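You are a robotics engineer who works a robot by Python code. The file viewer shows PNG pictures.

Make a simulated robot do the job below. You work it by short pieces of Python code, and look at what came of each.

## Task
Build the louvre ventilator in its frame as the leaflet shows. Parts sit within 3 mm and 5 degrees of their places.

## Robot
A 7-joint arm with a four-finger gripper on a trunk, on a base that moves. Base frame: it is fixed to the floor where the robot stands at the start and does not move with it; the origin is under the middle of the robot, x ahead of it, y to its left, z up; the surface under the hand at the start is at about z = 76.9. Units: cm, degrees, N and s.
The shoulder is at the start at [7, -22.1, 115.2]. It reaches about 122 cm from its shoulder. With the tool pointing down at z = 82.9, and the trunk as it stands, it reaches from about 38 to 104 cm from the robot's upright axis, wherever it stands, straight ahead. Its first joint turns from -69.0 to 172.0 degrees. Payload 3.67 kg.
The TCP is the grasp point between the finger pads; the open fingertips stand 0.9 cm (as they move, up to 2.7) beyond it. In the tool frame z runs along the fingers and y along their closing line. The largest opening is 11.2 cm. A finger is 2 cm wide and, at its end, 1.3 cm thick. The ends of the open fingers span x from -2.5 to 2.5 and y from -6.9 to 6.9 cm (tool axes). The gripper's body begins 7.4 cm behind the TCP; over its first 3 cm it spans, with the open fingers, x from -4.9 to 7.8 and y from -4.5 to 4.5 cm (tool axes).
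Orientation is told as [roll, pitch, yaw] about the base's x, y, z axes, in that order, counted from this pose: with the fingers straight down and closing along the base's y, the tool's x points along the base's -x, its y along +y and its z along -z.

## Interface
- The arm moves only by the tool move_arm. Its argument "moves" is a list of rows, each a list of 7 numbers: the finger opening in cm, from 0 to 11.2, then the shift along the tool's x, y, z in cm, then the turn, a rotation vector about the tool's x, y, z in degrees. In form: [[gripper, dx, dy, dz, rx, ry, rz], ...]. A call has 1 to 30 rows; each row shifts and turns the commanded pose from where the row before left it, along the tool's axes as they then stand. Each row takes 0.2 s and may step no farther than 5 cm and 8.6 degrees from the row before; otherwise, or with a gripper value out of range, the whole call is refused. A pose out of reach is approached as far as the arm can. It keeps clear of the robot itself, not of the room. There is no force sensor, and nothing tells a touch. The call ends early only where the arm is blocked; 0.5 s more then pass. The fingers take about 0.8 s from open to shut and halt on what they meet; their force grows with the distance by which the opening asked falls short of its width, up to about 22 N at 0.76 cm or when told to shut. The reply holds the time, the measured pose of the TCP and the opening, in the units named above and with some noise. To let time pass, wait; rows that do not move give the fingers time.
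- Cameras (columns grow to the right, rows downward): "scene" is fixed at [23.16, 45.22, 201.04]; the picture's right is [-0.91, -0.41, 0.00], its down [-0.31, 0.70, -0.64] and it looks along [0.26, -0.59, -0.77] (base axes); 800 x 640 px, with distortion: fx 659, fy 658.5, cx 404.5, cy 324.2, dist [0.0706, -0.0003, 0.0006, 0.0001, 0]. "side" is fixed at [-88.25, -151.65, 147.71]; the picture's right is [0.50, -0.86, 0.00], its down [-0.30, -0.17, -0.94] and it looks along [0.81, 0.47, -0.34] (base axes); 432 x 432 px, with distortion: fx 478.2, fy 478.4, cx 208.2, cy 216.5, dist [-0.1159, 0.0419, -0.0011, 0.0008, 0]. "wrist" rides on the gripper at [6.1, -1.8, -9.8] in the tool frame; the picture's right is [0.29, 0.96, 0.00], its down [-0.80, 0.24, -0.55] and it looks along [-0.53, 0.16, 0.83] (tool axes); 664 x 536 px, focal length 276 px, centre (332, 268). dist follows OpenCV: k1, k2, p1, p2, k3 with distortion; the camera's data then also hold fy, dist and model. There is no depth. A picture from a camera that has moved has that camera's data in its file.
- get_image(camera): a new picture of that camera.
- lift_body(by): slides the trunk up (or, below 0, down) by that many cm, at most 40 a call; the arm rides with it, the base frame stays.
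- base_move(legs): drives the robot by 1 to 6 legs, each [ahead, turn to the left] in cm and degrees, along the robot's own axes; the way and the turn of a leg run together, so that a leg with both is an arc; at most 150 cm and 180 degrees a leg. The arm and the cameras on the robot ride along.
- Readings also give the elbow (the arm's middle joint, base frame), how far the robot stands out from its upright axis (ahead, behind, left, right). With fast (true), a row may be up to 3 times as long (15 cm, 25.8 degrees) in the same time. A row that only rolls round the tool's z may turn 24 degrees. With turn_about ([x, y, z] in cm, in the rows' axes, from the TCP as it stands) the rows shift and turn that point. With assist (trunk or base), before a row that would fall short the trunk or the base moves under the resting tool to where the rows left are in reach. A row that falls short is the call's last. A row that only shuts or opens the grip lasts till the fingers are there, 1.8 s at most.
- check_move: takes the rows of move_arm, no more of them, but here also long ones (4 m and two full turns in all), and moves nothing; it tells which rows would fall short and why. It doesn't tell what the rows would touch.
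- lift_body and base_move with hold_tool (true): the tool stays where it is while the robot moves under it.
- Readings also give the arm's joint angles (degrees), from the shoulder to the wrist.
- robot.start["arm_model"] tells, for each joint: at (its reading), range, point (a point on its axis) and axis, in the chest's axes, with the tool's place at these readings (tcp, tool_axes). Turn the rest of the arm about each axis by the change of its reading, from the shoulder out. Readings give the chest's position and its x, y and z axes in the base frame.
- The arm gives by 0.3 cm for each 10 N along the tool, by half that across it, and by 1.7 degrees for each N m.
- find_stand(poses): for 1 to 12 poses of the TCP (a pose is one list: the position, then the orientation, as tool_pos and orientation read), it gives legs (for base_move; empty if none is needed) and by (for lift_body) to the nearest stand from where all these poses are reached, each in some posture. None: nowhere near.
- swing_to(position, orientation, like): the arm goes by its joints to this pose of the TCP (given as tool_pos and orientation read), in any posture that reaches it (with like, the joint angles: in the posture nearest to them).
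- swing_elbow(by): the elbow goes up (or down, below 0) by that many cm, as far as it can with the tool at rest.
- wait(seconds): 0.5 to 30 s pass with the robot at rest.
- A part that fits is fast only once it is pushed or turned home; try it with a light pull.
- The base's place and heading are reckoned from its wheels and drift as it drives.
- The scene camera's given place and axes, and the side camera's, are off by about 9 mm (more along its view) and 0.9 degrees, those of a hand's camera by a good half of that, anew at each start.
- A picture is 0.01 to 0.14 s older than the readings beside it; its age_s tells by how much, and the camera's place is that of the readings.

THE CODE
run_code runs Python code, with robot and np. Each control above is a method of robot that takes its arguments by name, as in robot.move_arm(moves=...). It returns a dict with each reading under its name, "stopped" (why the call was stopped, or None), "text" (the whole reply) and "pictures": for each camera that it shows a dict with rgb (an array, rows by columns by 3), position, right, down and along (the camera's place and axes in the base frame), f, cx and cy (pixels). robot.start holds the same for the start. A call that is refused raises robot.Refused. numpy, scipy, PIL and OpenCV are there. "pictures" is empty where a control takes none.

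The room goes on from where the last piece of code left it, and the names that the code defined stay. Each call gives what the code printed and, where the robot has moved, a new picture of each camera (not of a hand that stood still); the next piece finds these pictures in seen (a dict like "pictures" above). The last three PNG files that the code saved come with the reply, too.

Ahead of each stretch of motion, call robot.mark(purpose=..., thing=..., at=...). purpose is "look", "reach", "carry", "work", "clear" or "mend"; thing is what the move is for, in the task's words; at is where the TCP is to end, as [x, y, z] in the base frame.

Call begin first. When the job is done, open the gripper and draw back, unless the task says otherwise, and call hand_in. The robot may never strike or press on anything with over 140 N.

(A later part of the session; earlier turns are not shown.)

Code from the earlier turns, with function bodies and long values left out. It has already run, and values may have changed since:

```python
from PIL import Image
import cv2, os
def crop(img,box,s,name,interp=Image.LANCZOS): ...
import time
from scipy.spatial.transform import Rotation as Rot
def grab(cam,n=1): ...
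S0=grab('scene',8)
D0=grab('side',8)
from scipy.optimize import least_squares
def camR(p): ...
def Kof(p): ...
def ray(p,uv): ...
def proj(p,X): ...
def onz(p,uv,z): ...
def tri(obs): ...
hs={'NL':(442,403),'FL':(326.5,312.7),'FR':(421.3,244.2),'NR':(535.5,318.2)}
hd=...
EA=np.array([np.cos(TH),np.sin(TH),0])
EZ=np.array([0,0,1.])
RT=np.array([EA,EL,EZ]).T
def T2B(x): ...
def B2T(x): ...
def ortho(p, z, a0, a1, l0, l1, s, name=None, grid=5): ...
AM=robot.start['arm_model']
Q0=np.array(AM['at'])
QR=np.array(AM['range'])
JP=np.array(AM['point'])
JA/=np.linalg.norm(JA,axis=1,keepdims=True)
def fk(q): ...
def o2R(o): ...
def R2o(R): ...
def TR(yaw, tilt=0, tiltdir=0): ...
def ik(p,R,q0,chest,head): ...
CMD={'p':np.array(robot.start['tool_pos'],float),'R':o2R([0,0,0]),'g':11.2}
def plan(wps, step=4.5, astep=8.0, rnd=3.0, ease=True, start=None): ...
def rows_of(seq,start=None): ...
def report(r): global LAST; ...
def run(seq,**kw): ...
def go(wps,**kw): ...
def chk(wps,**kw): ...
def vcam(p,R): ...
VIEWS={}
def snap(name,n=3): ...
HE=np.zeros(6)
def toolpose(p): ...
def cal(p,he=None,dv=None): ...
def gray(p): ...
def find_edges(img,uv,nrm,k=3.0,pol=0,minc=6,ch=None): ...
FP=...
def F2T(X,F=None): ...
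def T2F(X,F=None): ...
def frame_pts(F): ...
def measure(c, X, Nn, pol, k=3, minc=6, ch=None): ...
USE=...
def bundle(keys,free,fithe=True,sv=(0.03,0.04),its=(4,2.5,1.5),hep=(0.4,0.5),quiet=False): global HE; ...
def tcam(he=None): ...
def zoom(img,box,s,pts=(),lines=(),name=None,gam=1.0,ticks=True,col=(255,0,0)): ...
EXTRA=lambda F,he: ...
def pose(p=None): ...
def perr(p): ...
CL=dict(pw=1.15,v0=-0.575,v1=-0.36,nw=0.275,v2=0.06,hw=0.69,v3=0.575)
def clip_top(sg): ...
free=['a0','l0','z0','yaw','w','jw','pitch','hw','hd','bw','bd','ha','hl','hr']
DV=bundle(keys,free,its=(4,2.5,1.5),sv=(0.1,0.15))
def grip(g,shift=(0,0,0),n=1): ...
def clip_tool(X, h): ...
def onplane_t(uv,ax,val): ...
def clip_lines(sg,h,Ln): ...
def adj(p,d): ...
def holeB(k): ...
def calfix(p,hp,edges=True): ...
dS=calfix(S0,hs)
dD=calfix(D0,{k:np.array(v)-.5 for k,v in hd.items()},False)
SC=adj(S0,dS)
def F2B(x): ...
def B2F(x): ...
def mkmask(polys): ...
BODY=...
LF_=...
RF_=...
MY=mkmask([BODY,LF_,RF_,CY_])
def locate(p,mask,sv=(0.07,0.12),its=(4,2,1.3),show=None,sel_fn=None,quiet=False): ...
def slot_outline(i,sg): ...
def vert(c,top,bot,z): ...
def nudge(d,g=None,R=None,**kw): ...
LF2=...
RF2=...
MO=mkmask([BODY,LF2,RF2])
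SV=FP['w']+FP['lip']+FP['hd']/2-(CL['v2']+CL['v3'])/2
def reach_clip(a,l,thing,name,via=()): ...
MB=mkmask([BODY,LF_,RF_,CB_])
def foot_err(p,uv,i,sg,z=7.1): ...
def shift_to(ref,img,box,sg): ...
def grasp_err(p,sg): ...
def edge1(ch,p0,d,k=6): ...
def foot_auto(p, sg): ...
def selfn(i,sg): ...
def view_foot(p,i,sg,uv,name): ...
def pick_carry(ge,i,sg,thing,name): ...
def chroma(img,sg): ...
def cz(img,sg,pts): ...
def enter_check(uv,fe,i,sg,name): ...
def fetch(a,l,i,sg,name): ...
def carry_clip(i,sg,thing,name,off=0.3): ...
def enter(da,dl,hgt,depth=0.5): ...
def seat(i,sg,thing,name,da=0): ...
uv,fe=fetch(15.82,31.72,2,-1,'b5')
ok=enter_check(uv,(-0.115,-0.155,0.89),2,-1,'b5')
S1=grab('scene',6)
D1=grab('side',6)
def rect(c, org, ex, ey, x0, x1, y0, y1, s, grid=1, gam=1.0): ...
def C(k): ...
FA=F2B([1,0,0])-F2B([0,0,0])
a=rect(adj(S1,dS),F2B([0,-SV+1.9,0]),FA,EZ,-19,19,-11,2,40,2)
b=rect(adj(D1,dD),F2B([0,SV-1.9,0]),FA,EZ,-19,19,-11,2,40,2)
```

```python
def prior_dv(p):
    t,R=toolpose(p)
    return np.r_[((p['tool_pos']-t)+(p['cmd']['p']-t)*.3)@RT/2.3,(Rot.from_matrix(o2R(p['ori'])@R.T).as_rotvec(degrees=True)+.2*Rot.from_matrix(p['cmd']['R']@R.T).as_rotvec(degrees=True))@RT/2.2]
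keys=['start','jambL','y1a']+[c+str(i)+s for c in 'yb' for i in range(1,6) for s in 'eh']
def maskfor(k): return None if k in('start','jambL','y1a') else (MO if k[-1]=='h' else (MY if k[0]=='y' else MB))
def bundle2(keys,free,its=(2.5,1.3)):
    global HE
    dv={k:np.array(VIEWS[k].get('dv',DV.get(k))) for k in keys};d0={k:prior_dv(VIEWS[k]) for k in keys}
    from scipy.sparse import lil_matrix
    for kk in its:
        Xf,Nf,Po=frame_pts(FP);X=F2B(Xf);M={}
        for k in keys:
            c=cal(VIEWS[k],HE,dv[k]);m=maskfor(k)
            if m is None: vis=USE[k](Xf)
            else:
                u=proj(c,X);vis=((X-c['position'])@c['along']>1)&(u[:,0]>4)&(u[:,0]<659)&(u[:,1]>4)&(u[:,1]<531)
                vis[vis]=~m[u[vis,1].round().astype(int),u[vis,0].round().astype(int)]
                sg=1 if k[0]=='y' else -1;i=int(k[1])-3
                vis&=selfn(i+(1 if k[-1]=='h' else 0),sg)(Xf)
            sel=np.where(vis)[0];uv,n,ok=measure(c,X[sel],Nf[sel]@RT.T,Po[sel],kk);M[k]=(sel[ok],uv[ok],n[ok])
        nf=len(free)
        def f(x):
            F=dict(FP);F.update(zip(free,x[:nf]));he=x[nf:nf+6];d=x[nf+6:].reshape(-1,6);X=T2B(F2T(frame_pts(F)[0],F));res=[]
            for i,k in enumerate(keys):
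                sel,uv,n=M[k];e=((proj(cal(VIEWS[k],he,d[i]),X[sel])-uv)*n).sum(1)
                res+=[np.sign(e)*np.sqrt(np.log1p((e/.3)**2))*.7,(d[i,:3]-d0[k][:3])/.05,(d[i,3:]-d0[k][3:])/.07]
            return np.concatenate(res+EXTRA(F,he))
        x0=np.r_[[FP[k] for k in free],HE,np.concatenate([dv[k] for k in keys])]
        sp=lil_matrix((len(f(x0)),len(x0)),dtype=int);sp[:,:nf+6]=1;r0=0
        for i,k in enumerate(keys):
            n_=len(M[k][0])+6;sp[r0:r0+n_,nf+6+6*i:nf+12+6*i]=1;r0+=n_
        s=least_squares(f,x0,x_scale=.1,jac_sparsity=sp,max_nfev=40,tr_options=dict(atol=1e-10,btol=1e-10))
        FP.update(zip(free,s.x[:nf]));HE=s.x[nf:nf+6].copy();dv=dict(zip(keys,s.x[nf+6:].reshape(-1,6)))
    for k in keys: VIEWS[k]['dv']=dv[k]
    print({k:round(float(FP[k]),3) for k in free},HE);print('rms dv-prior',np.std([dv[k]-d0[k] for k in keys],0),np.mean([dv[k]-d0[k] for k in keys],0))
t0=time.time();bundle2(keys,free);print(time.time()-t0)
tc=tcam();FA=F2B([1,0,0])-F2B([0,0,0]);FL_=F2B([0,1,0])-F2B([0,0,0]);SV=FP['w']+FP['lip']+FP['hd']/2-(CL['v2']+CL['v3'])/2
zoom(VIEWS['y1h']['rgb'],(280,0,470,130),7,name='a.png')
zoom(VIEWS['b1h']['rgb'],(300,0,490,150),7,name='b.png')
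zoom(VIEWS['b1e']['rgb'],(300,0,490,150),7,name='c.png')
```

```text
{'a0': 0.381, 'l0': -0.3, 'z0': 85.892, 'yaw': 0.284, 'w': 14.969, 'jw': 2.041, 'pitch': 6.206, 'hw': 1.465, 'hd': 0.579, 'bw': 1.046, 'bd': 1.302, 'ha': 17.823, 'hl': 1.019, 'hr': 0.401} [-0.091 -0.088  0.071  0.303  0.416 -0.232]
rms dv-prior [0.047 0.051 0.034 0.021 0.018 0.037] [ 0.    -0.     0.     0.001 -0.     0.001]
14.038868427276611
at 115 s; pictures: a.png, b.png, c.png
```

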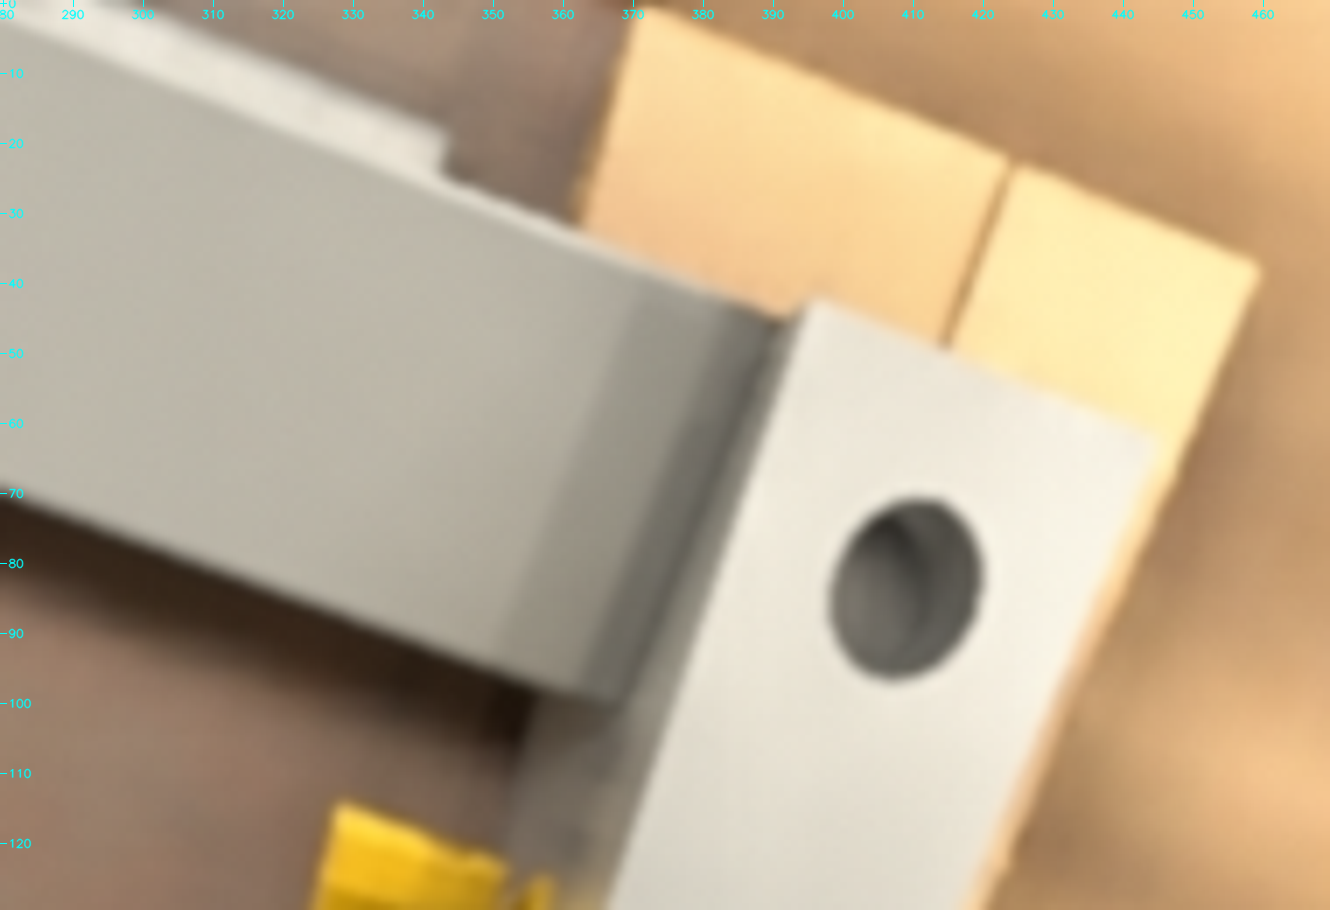

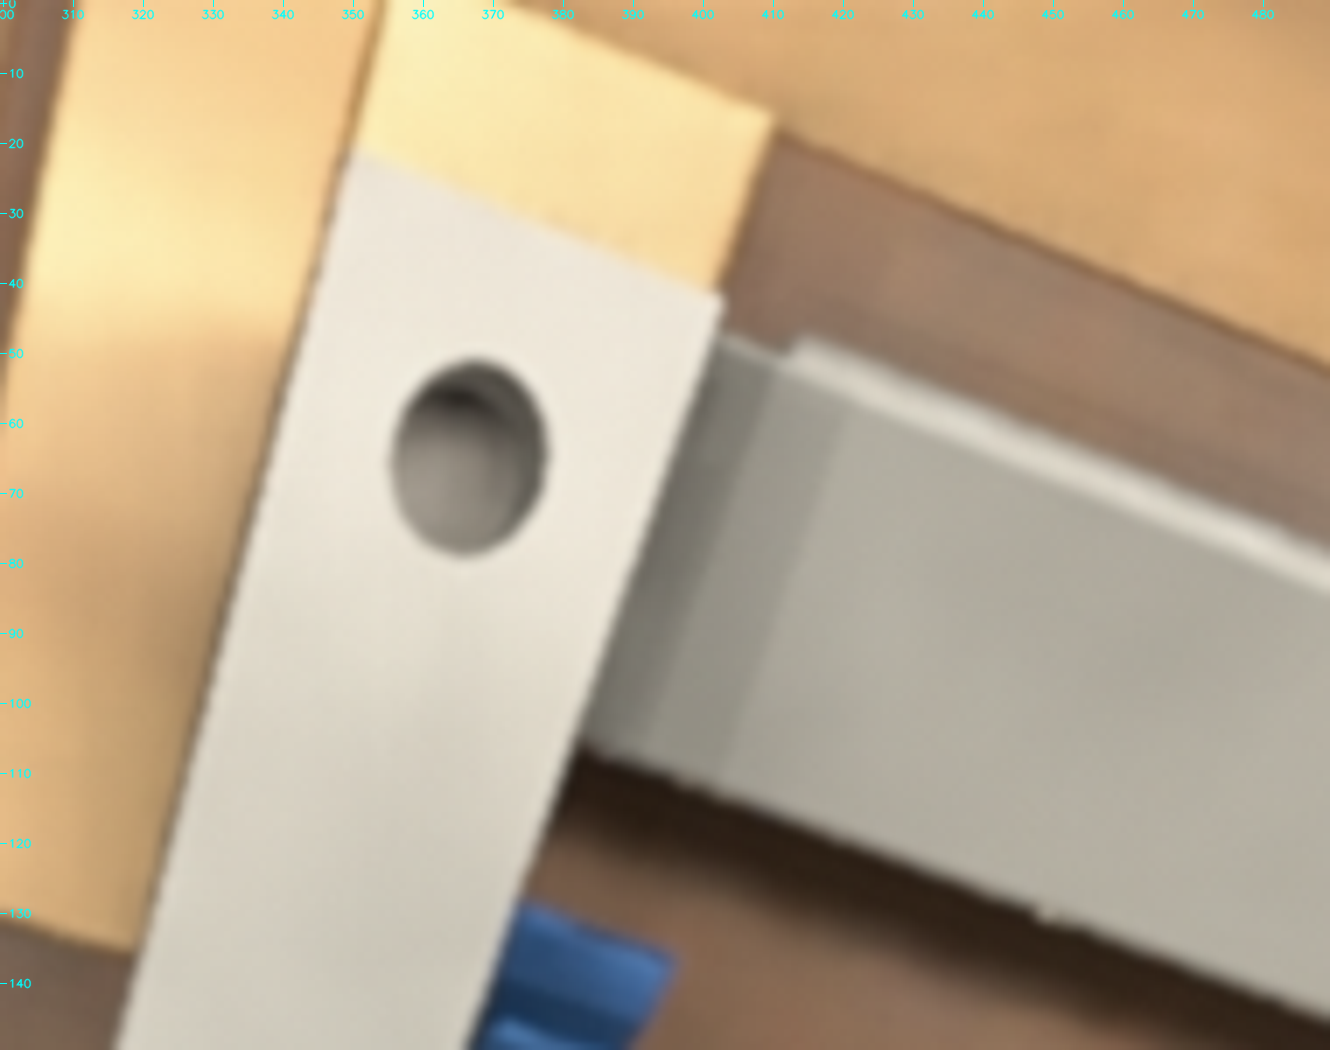

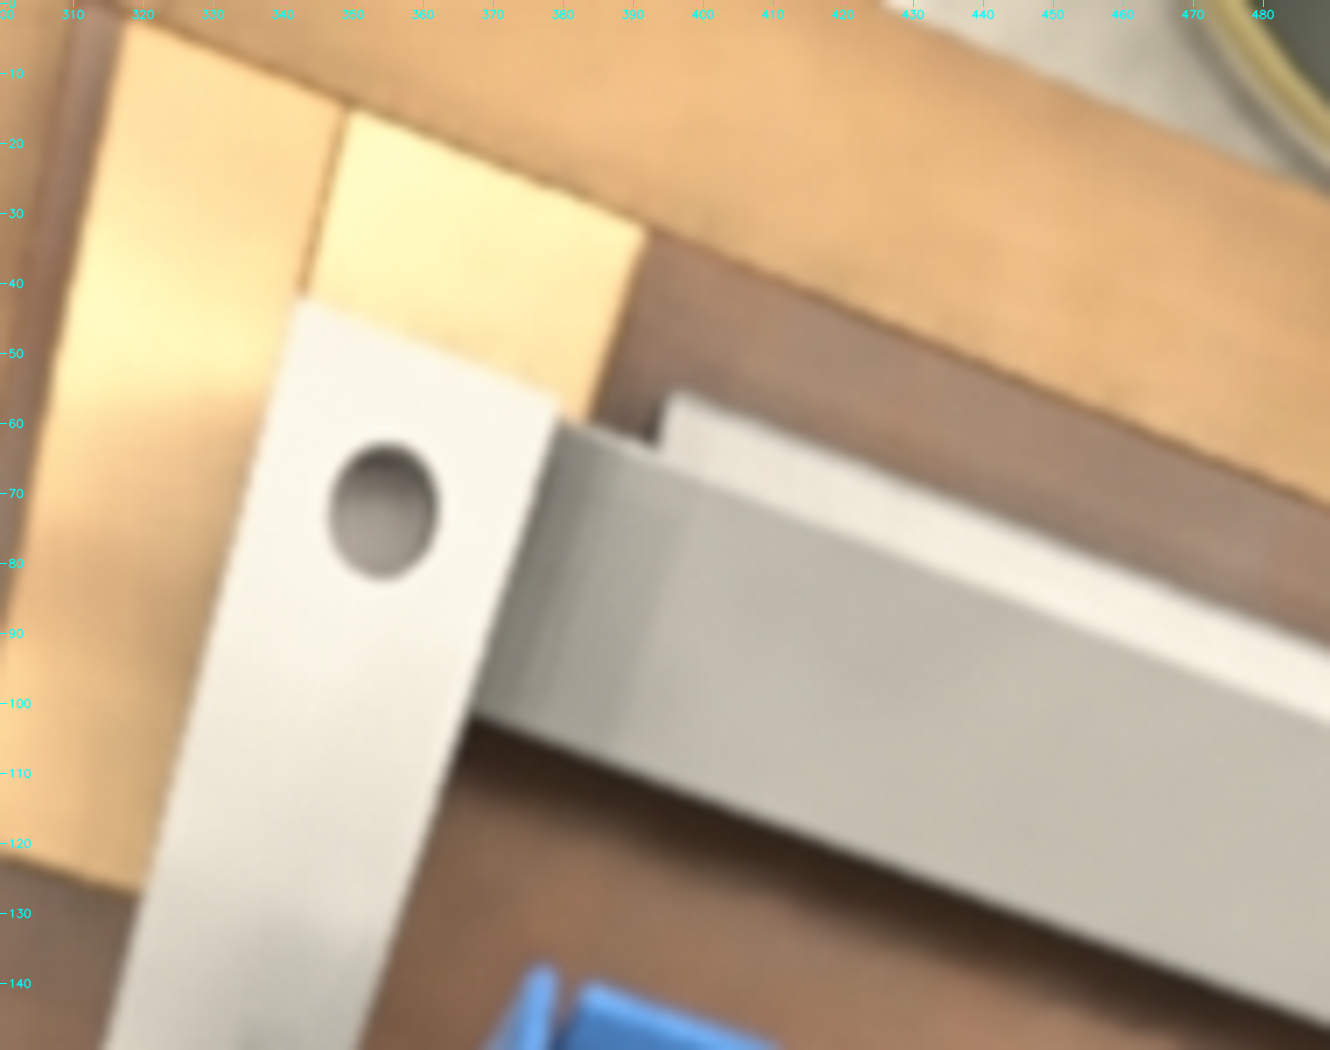

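```python
def tri_az(obs):
    A=[];b=[]
    for c,uv in obs:
        o=B2F(c['position']);d=B2F(c['position']+ray(c,uv)[0])-o
        n=np.array([-d[2],d[0]]);n/=np.linalg.norm(n);A.append(n);b.append(n@o[[0,2]])
    x,res,_,_=np.linalg.lstsq(np.array(A),np.array(b),rcond=None);return x,np.array(A)@x-b
zoom(VIEWS['b2e']['rgb'],(380,0,664,170),5,name='a.png')
print('sill far',tri_az([(C('y1h'),(330,86.5)),(C('b1h'),(420,119.7)),(C('b1e'),(420,120)),(SC,(500,346.5))]))
print('sill far',tri_az([(C('y1h'),(330,86.5)),(C('b1h'),(420,119.7)),(C('b1e'),(420,120))]))
print('sill near',tri_az([(C('y1h'),(370,37)),(C('b1h'),(408,49.5)),(C('b1e'),(388,62))]))
c=C('y1h');d=ray(c,[(367,100.3),(391,45.5)]);o=c['position']
for dd in d:
    s=(FP['w']-B2F(o)[1])/(dd@FL_);print(B2F(o+s*dd))
zoom(S1['rgb'],(430,300,560,430),9,name='b.png')
zoom(VIEWS['y3e']['rgb'],(340,0,420,60),12,name='c.png')
```

```text
sill far (array([-16.832,  -1.186]), array([ 0.033, -0.042,  0.01 , -0.001]))
sill far (array([-16.809, -14.028]), array([-0.001, -0.   ,  0.001]))
sill near (array([-18.871,  -1.263]), array([-0.013,  0.01 ,  0.004]))
[-16.843  14.969  -2.859]
[-18.791  14.969  -0.798]
at 115 s; pictures: a.png, b.png, c.png
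```

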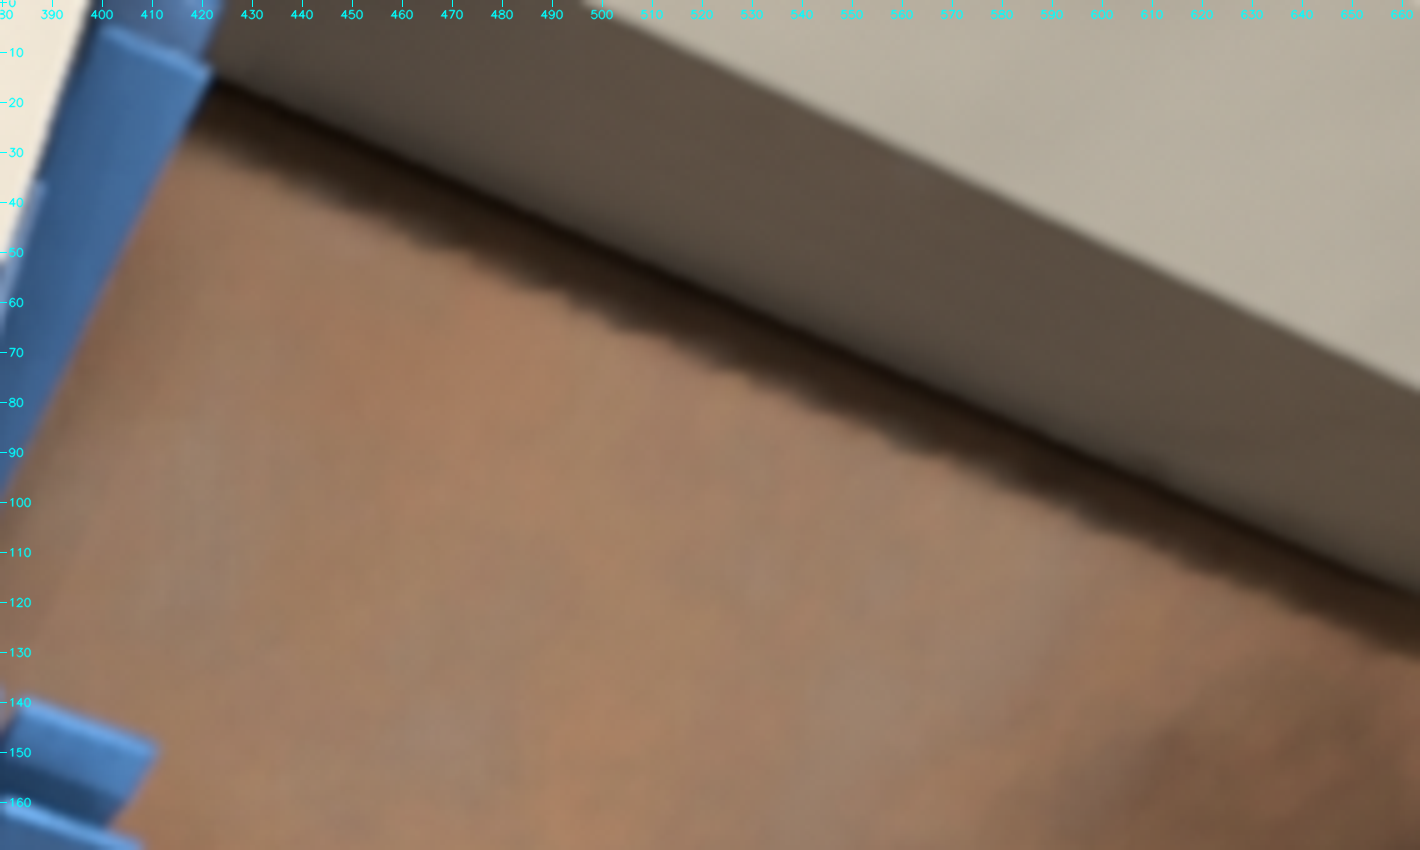

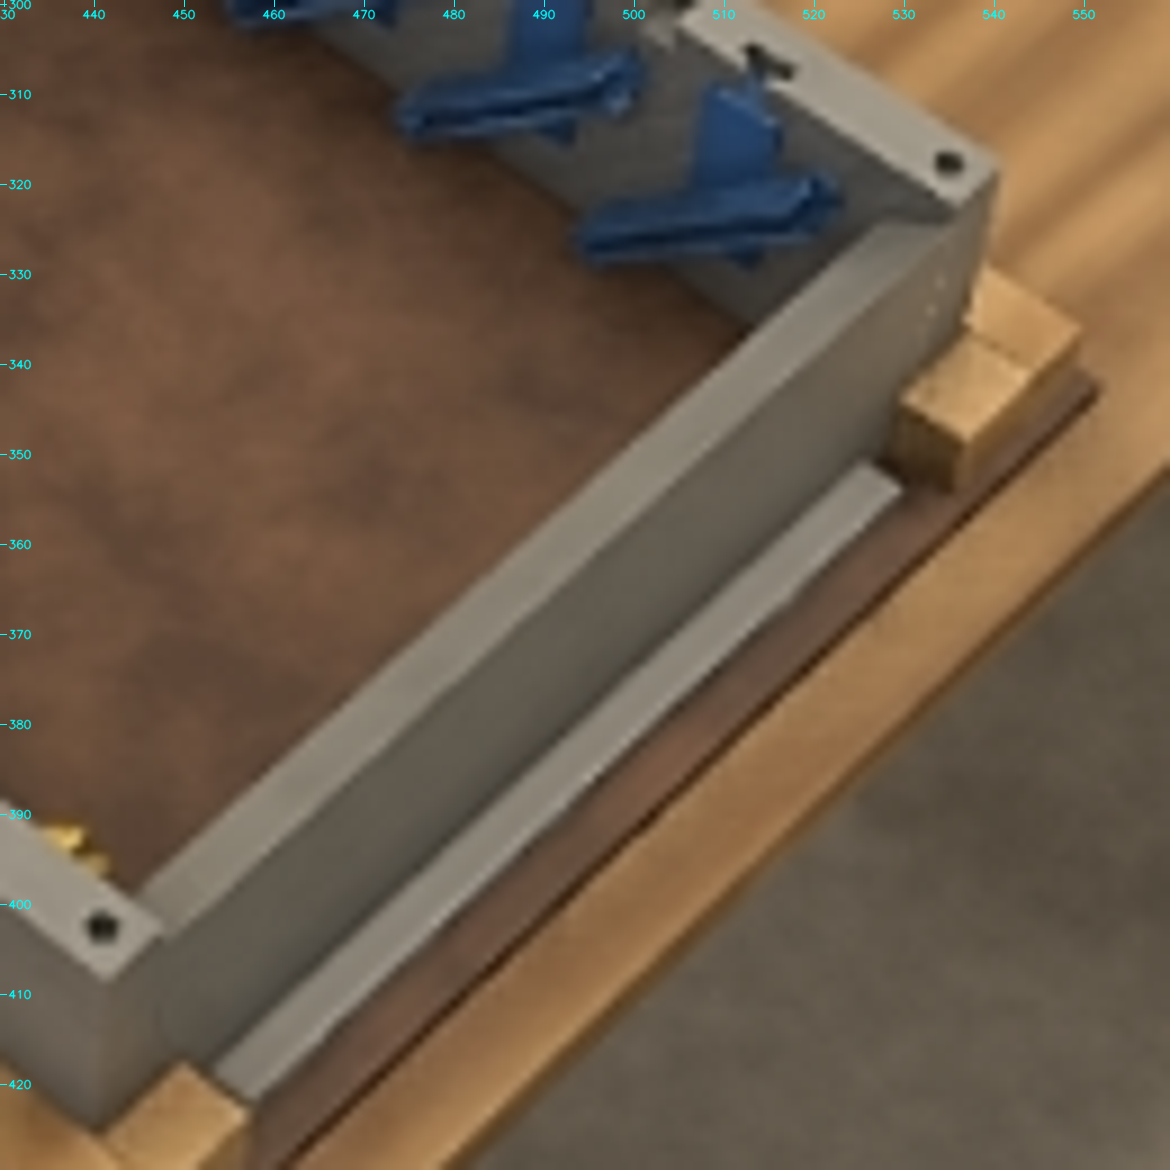

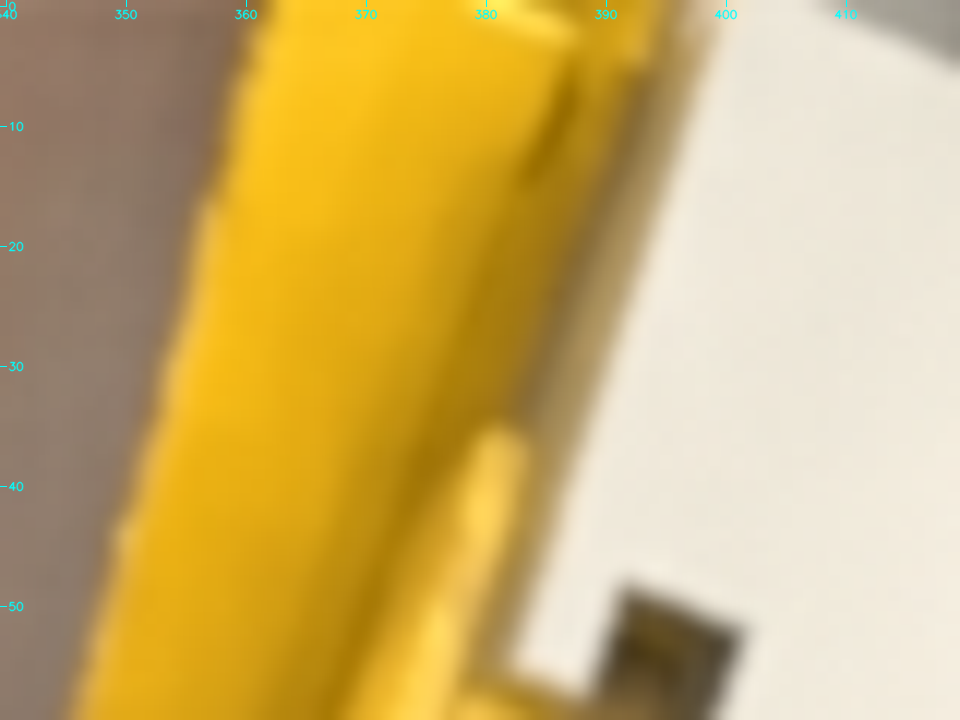

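```python
dS=calfix(S0,hs);dD=calfix(D0,{k:np.array(v)-.5 for k,v in hd.items()},False);print(dS,dD)
SC=adj(S0,dS);DC=adj(D0,dD)
zoom(S0['rgb'],(395,125,650,330),6,name='a.png')
ortho(SC,84.9,-30,50,-70,-20,16,'b.png',grid=2)
ortho(adj(S1,dS),84.9,-30,50,15,65,16,'c.png',grid=2)
```

```text
438 0.06842176190033347
[ 0.139 -0.903 -0.964 -0.12  -0.339  0.103] [-0.     0.59  -0.241  0.651  0.326  0.283]
at 115 s; pictures: a.png, b.png, c.png
```

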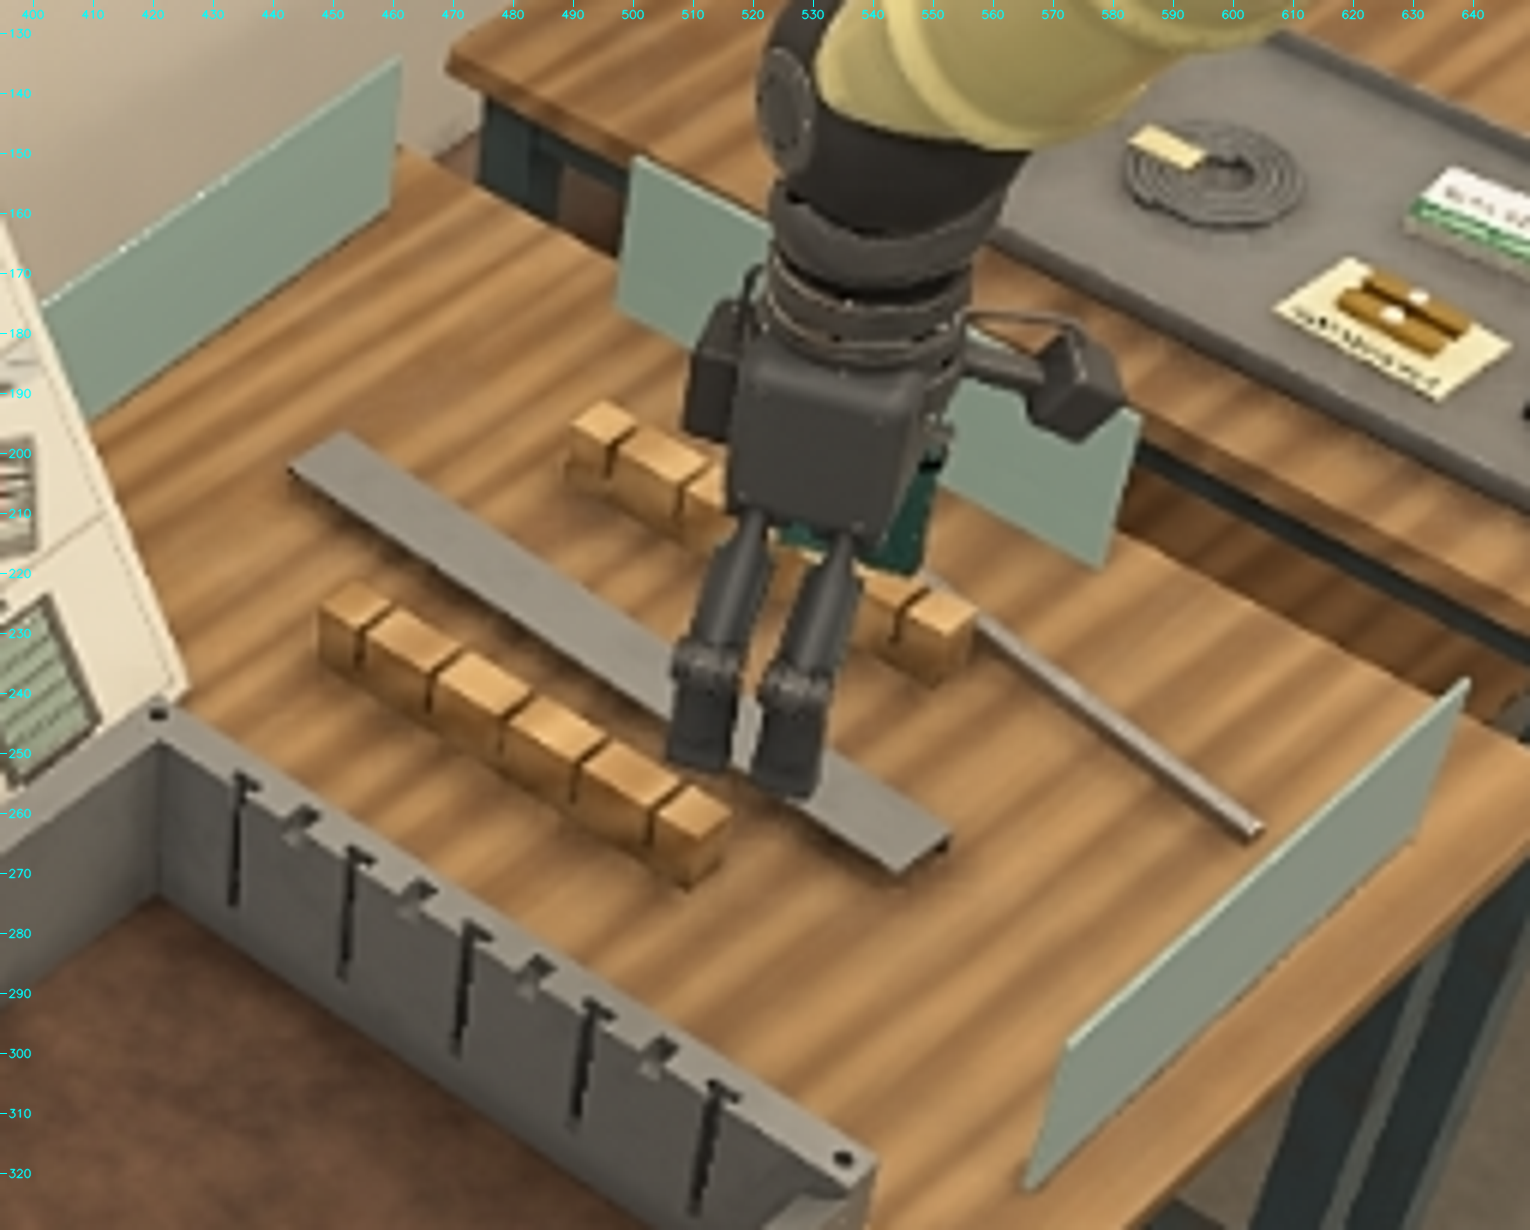

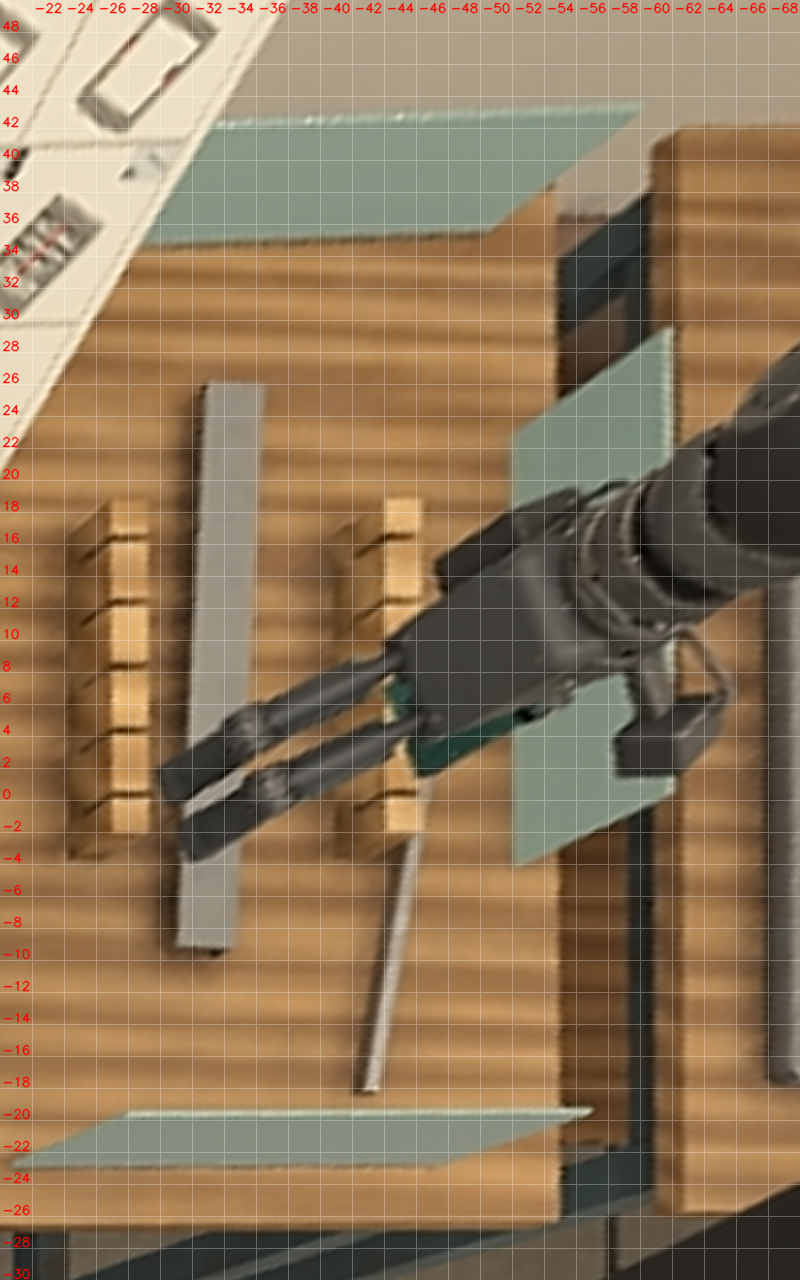

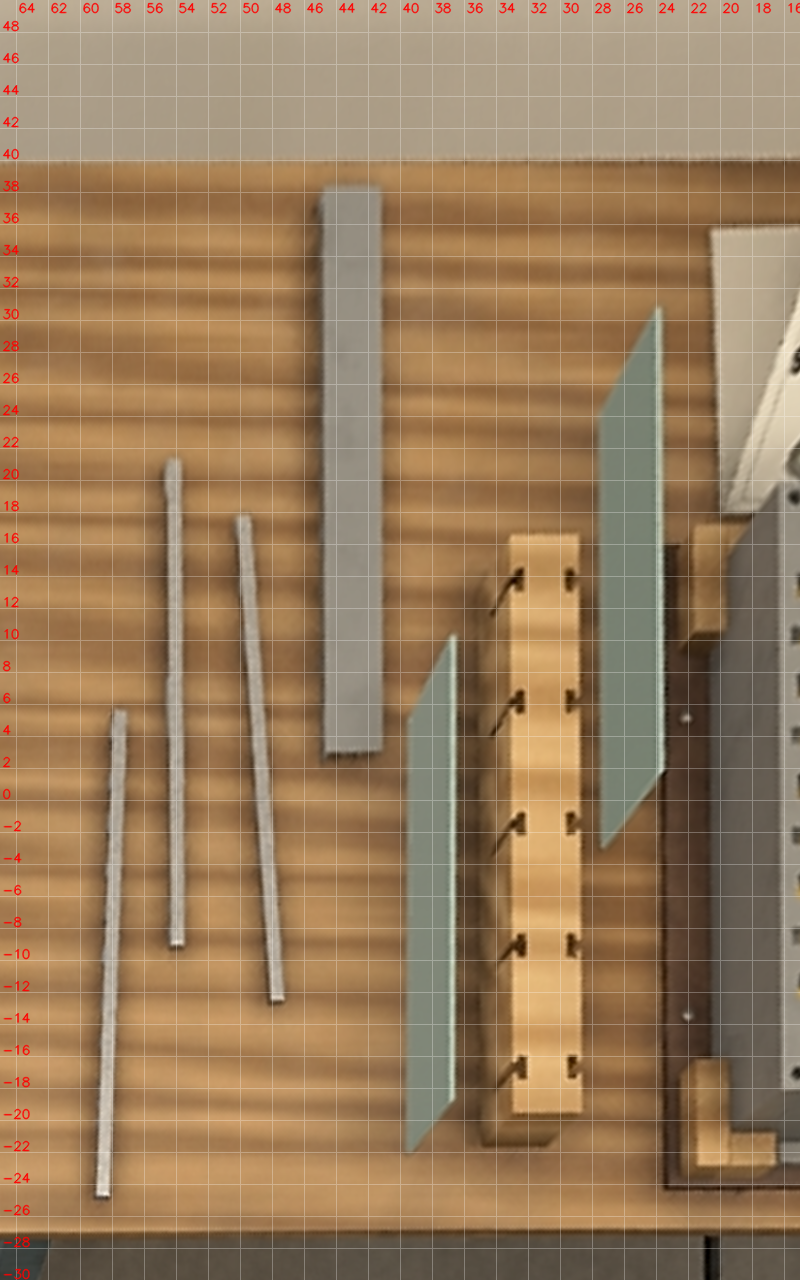

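```python
def rod(k,th):
    K=np.array([[0,-k[2],k[1]],[k[2],0,-k[0]],[-k[1],k[0],0]]);return np.eye(3)+np.sin(th)*K+(1-np.cos(th))*K@K
TCP0=np.array(AM['tcp']);TA0=np.array(AM['tool_axes']).T
def fkJ(q):
    R=np.eye(3);t=np.zeros(3);ax=[];pt=[]
    for i in range(7):
        ax.append(R@JA[i]);pt.append(R@JP[i]+t);Ri=rod(JA[i],np.radians(q[i]-Q0[i]));t=R@(JP[i]-Ri@JP[i])+t;R=R@Ri
    p=R@TCP0+t;ax=np.array(ax);J=np.vstack([np.cross(ax,p-np.array(pt)).T,ax.T*30])
    return p,R@TA0,J
def ik2(p,R,q0,chest,head,n=40):
    Rc=rod([0,0,1],np.radians(head));pl=Rc.T@(p-chest);Rl=Rc.T@R;q=np.array(q0,float);mid=QR.mean(1);hw=(QR[:,1]-QR[:,0])/2
    for it in range(n):
        a,b,J=fkJ(q);e=np.r_[pl-a,Rot.from_matrix(Rl@b.T).as_rotvec()*30]
        Ji=J.T@np.linalg.inv(J@J.T+4*np.eye(6));u=(q-mid)/hw
        dq=Ji@e+(np.eye(7)-Ji@J)@(-u**7*.15-(q-q0)*.0005);dq=np.degrees(dq);dq*=min(1,20/np.abs(dq).max())
        q=np.clip(q+dq,QR[:,0],QR[:,1])
    a,b,J=fkJ(q);e=np.r_[pl-a,Rot.from_matrix(Rl@b.T).as_rotvec()*30]
    return q,np.linalg.norm(e),np.min(np.minimum(q-QR[:,0],QR[:,1]-q))
PS={'B3':([42.8,-45.7,85],TR(90)),'B3up':([40,-45.7,97],TR(90)),'B4':([15,-62,85],TR(0)),'B5':([-19.5,-42.5,85],TR(90)),'B1':([-4,36.7,85],TR(0)),'B2':([16,23.5,85],TR(0)),
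'barL':([-7,57.5,79],TR(0)),'capL':([25,41,80],TR(0)),'barR':([0,-53,79],TR(0)),'bar1':([-9,0,88],TR(90)),
'pre1':([-24,0,92.5],TR(90,45)),'pre2':([-18,0,92.5],TR(90,45)),'pre3':([-12,0,92.5],TR(90,45)),'in5':([9,0,84],TR(90,45))}
qs=np.array([140,10,-20,105,10,-30,-10.])
def evalstand(ra,rl,hd_,dzs=(0,24),pr=False):
    out={}
    for k,(p,R) in PS.items():
        best=None
        for dz in dzs:
            q0=qs.copy()
            if abs(R2o(R)[2]+20)>45: q0[6]=-90
            q,e,m=ik2(T2B(p),R,q0,T2B([ra,rl,115.2+dz]),hd_,25);sc=m if e<.3 else -e
            if best is None or sc>best[0]+3: best=(sc,dz,q)
        out[k]=best
        if pr: print(k,round(best[0],1),best[1],np.round(best[2]))
    return out
t0=time.time();res=[]
for ra in (-70,-65,-60):
    for rl in (-10,0,10):
        for hd_ in (0,15,30):
            o=evalstand(ra,rl,hd_);w=min(o,key=lambda k:o[k][0]);res.append((round(o[w][0],1),ra,rl,hd_,w,[k for k in o if o[k][1]>0]))
for x in sorted(res,reverse=True)[:12]: print(x)
print(time.time()-t0);o=evalstand(-71.8,24.7,0,pr=True)
```

```text
(np.float64(0.0), -65, -10, 15, 'barL', ['B3up', 'B4', 'B5', 'barR', 'bar1', 'pre1', 'pre2', 'pre3', 'in5'])
(np.float64(-0.9), -70, -10, 30, 'pre1', ['B3up', 'B4', 'B5', 'B2', 'barR', 'bar1', 'pre1', 'pre2', 'pre3', 'in5'])
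(np.float64(-1.2), -70, -10, 15, 'capL', ['B4', 'B5', 'barR', 'bar1', 'pre1', 'pre2', 'pre3', 'in5'])
(np.float64(-1.4), -60, -10, 15, 'barL', ['B3', 'B3up', 'B4', 'B5', 'barR', 'bar1', 'pre1', 'pre2', 'pre3', 'in5'])
(np.float64(-2.0), -65, -10, 30, 'pre1', ['B3', 'B3up', 'B4', 'B5', 'B2', 'bar1', 'pre1', 'pre2', 'pre3', 'in5'])
(np.float64(-2.2), -60, -10, 30, 'pre1', ['B3', 'B3up', 'B4', 'B5', 'B2', 'barR', 'bar1', 'pre1', 'pre2', 'pre3', 'in5'])
(np.float64(-2.6), -70, 0, 15, 'pre1', ['B4', 'B5', 'barR', 'bar1', 'pre1', 'pre2', 'pre3', 'in5'])
(np.float64(-4.3), -65, 0, 15, 'pre1', ['B3up', 'B4', 'B5', 'barR', 'bar1', 'pre1', 'pre2', 'pre3', 'in5'])
(np.float64(-4.7), -70, 0, 0, 'barL', ['B4', 'B5', 'barR', 'bar1', 'pre1', 'pre2', 'pre3'])
(np.float64(-4.9), -60, 0, 15, 'pre1', ['B3up', 'B4', 'B5', 'barR', 'bar1', 'pre1', 'pre2', 'pre3', 'in5'])
(np.float64(-4.9), -70, 10, 0, 'B3', ['B4', 'B5', 'barR', 'bar1', 'pre1', 'pre2', 'pre3', 'in5'])
(np.float64(-5.2), -65, 10, 0, 'pre1', ['B4', 'B5', 'barR', 'bar1', 'pre1', 'pre2', 'pre3', 'in5'])
21.57591986656189
B3 -11.5 0 [  87.   48.   -1.    5.    4.  -77. -121.]
B3up -9.1 0 [  97.   48.   -6.    5.    1.  -85. -121.]
B4 16.0 0 [ 98.  62. -13.  18.   6. -76. -44.]
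B5 25.0 24 [ 145.   65.  -49.  100.  -19.  -11. -125.]
B1 12.2 0 [136. -11.   4. 112.  13. -24.  18.]
B2 23.6 0 [126.   1. -10.  90.  12. -37.   4.]
barL 2.8 0 [126. -20.  15.  94.  -1. -29.  46.]
capL 16.7 0 [110.  -6.  -6.  59.  10. -51.  17.]
barR 55.9 24 [ 97.  66.  -6.  58.  -1. -35. -45.]
bar1 24.8 24 [118.  25. -13. 119.   1.   4. -98.]
pre1 -2.1 24 [ 100.   35.   -8.  144.  -13.   92. -100.]
pre2 2.1 24 [107.  32. -10. 142. -10.  82. -98.]
pre3 7.0 24 [111.  30. -11. 137.  -9.  73. -96.]
in5 36.1 24 [105.  27.  -6. 108.  -6.  49. -92.]
at 115 s; pictures: none, as the robot has not moved
```

```python
SL=np.radians(44.5);BH=8.95;BL=29.0;GD=2.8;TIP=2.7
def chan(i):  # mouth centre (a,z) and direction in frame coords
    return np.array([i*FP['pitch']-3.0,0,-2.2]),np.array([np.cos(SL),0,-np.sin(SL)])
def Rins(yaw): return TR(yaw+FP['yaw'],90-np.degrees(SL),FP['yaw'])
def frame_lines():
    L=[]
    for sg in (1,-1):
        L.append([(-18.85,sg*FP['w'],0),(18.85,sg*FP['w'],0),(18.85,sg*(FP['w']+FP['jw']),0),(-18.85,sg*(FP['w']+FP['jw']),0),(-18.85,sg*FP['w'],0)])
        for i in range(-2,3):
            L.append(slot_outline(i,sg)[1:-1]);a=i*FP['pitch']
            for (x,z) in ((-2.62,-1.9),(-3.38,-2.6)): L.append([(a+x,sg*(SV-1.9),z),(a+x,sg*(SV-.65),z)])
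            L.append([(a-2.62,sg*(SV-1.9),-1.9),(a+3.75,sg*(SV-1.9),-8.0),(a+2.95,sg*(SV-1.9),-8.75),(a-3.38,sg*(SV-1.9),-2.6)])
    L.append([(16.85,15,0),(16.85,-15,0)]);L.append([(-18.85,15,-.85),(-18.85,-15,-.85)])
    return [F2B(np.array(l,float)) for l in L]
def draw(img,c,Ls,col=(255,0,0)):
    for l in Ls:
        for A,B in zip(l[:-1],l[1:]):
            X=A+(B-A)*np.linspace(0,1,30)[:,None];ok=(X-c['position'])@c['along']>1
            u=proj(c,X[ok])
            if len(u)>1: cv2.polylines(img,[np.clip(u*16,-1e5,1e5).round().astype(np.int32)],False,col,1,cv2.LINE_AA,4)
    return img
def blade_t(x0=0,z0=TIP-GD): return np.array([(x0-BL/2,0,z0),(x0+BL/2,0,z0),(x0+BL/2,0,z0+BH),(x0-BL/2,0,z0+BH),(x0-BL/2,0,z0)])
ims=[]
for yaw in (90,-90):
    m,d=chan(2);R=Rins(yaw);t=F2B(m-d*(BH+TIP-GD+1.0));c=vcam(t,R)
    im=(VIEWS['b5e']['rgb']*0+200).astype(np.uint8);draw(im,c,frame_lines());draw(im,c,[t+blade_t()@R.T],(0,120,0))
    mk=mkmask([BODY,LF_,RF_]);im[mk]=(im[mk]*.4).astype(np.uint8);ims.append(im)
Image.fromarray(np.hstack(ims)).save('a.png')
```

```text
at 115 s; pictures: a.png
```

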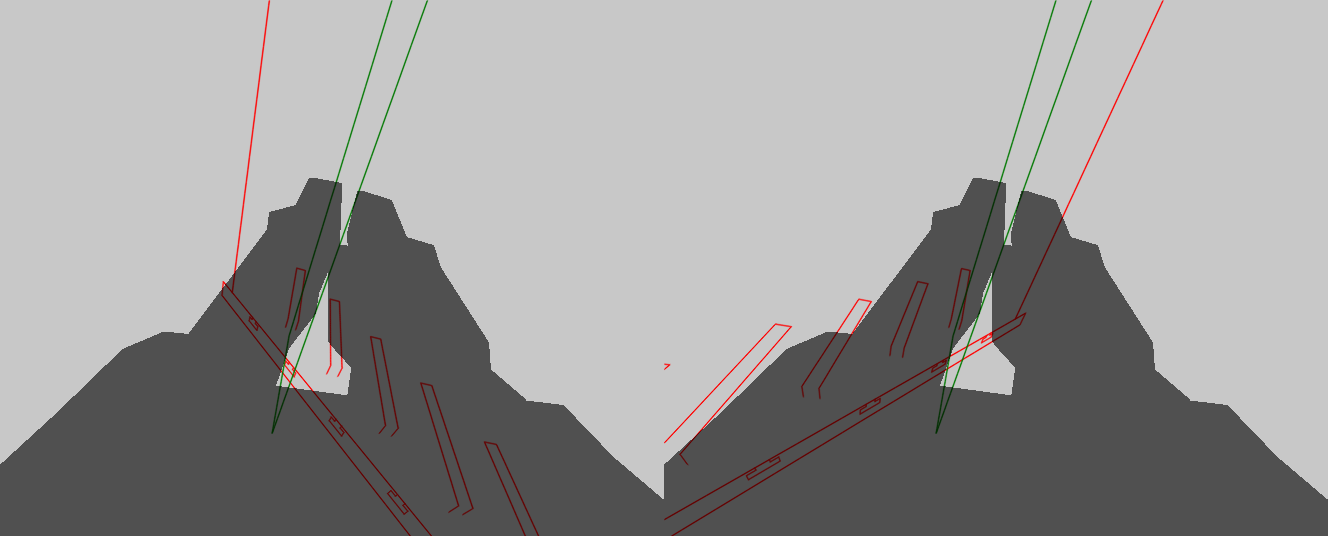

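```python
import itertools
def box_corners(ctr,R,dim): return np.array([ctr+R@(np.array(s)*dim/2) for s in itertools.product((-1,1),repeat=3)])
BE=[]
for ax in range(3):
    o=[i for i in range(3) if i!=ax]
    for s1 in (-1,1):
        for s2 in (-1,1):
            BE.append((ax,o[0],s1,o[1],s2))
def sil_samples(ctr,R,dim,cpos,n=(24,2,8),skip=None):
    # silhouette points of a box in box units (-1..1), with edge axis
    out=[];cl=R.T@(cpos-ctr)
    for ax,i,s1,j,s2 in BE:
        v1=cl[i]*s1>dim[i]/2;v2=cl[j]*s2>dim[j]/2
        if v1!=v2 and dim[ax]>1.5:
            for t in np.linspace(-.94,.94,n[ax]) if dim[ax]>15 else np.linspace(-.8,.8,n[ax]):
                u=np.zeros(3);u[ax]=t;u[i]=s1;u[j]=s2
                if skip is None or not skip(u): out.append((u,ax))
    return np.array([o[0] for o in out]),np.array([o[1] for o in out])
def fit_box(pose_fn,x0,views,sig,its=(4,2,1.3),ch=(-1,1,0),minc=3,skip=None,n=(24,2,8),verbose=True):
    # views: list of (cam,mask,weight[,pose offset fn]); pose_fn(x,k)->ctr,R,dim
    x=np.array(x0,float);xp=x.copy()
    for kk in its:
        M=[]
        for k,(c,mask,wt) in enumerate(views):
            ctr,R,dim=pose_fn(x,k);U,AX=sil_samples(ctr,R,dim,c['position'],n,skip)
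            X=ctr+(U*dim/2)@R.T;uv=proj(c,X);t=proj(c,X+R.T[AX]*.01)-uv
            nn=np.c_[-t[:,1],t[:,0]];nn/=np.linalg.norm(nn,axis=1,keepdims=True)
            ins=proj(c,ctr+(U*dim/2*np.where(np.eye(3)[AX]>0,1,0))@R.T)-uv;nn*=np.sign((nn*ins).sum(1))[:,None]
            H,W=c['rgb'].shape[:2];vis=((X-c['position'])@c['along']>1)&(uv[:,0]>4)&(uv[:,0]<W-5)&(uv[:,1]>4)&(uv[:,1]<H-5)
            if mask is not None: vis[vis]=~mask[uv[vis,1].round().astype(int),uv[vis,0].round().astype(int)]
            if vis.sum()==0: M.append((U[vis],uv[vis],nn[vis]));continue
            off,ok=find_edges(c['rgb'].astype(np.float32),uv[vis],nn[vis],kk,np.ones(vis.sum()) if ch is not None else None,minc,ch)
            M.append((U[vis][ok],(uv[vis]+nn[vis]*off[:,None])[ok],nn[vis][ok]))
        def res(x):
            o=[]
            for k,(c,mask,wt) in enumerate(views):
                ctr,R,dim=pose_fn(x,k);U,uv,nn=M[k]
                o.append(((proj(c,ctr+(U*dim/2)@R.T)-uv)*nn).sum(1) if len(U) else np.zeros(0))
            return o
        f=lambda x:np.concatenate([np.sign(e)*np.sqrt(np.log1p((e/.4)**2))*v[2] for e,v in zip(res(x),views)]+[(x-xp)/sig])
        s=least_squares(f,x,x_scale=.1);x=s.x
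    sd=np.sqrt(np.diag(np.linalg.pinv(s.jac.T@s.jac)))
    if verbose: print('fit',x,'sd',sd,[(len(e),round(float(np.median(np.abs(e))),2) if len(e) else 0) for e in res(x)])
    return x,M
def stand_fn(x,k=0):
    R=RT@rod([0,0,1],np.radians(x[2]));return T2B([x[0],x[1],x[3]-x[5]/2]),R,np.array([x[4],x[6],x[5]])
def box_lines(ctr,R,dim):
    c=box_corners(ctr,R,dim);return [c[[0,1,3,2,0]],c[[4,5,7,6,4]]]+[c[[i,i+4]] for i in range(4)]
MW=mkmask([BODY,[(5,180),(100,178),(160,150),(208,158),(205,265),(172,300),(165,340),(80,395),(45,330),(45,285),(10,215)],[(422,320),(440,292),(452,275),(475,240),(555,305),(590,310),(620,345),(590,370),(575,420),(490,430),(455,400)]])
vs=[(C('jambL'),MW,.7)]+[(C(k),MY,.7) for k in ('y3e','y4e','y5e')]+[(C(k),MO,.7) for k in ('y3h','y4h','y5h','b5h')]+[(C(k),MB,.7) for k in ('b4e','b5e')]+[(adj(S1,dS),None,.5)]
xB2,M=fit_box(stand_fn,[16.2,23.4,0,84.9,29,8.95,.4],vs,np.array([.5,.5,1,.3,.3,.3,.05]),its=(5,3,1.5))
ims=[]
for k in (0,3,5):
    im=draw(vs[k][0]['rgb'].copy(),vs[k][0],box_lines(*stand_fn(xB2)));ims.append(im[:420,300:])
Image.fromarray(np.hstack(ims)).resize((1638,630)).save('a.png')
vs=[(C('jambL'),MW,.7),(C('y1a'),mkmask([BODY,LF2,RF2,[(380,200),(460,250),(500,350),(400,400)]]),.7)]+[(C(k),MY,.7) for k in ('y1e','y2e','y3e','y4e','y5e')]+[(C(k),MO,.7) for k in ('y1h','y2h','y3h','y4h','y5h')]+[(adj(S1,dS),None,.5)]
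xB1,M=fit_box(stand_fn,[-4.25,36.6,0,84.9,29,8.95,.4],vs,np.array([.5,.5,1,.3,.3,.3,.05]),its=(5,3,1.5),skip=lambda u:u[2]<-.99)
ims=[]
for k in (1,2,5):
    im=draw(vs[k][0]['rgb'].copy(),vs[k][0],box_lines(*stand_fn(xB1)));ims.append(im[:420,300:])
Image.fromarray(np.hstack(ims)).resize((1638,630)).save('b.png')
```

```text
fit [16.35  23.676  0.321 84.718 29.072  8.878  0.427] sd [0.012 0.01  0.037 0.021 0.027 0.039 0.023] [(64, 0.13), (20, 0.14), (26, 0.44), (33, 0.32), (17, 0.13), (26, 0.27), (28, 0.38), (13, 0.17), (11, 0.4), (20, 0.2), (64, 0.16)]
fit [-4.11  36.662 -0.1   84.814 29.138  8.95   0.375] sd [0.009 0.02  0.071 0.022 0.018 0.3   0.037] [(7, 0.36), (18, 0.21), (20, 0.45), (15, 0.88), (12, 0.63), (11, 0.64), (9, 0.32), (10, 0.45), (10, 0.23), (13, 0.21), (8, 0.26), (5, 0.2), (40, 0.12)]
at 115 s; pictures: a.png, b.png
```

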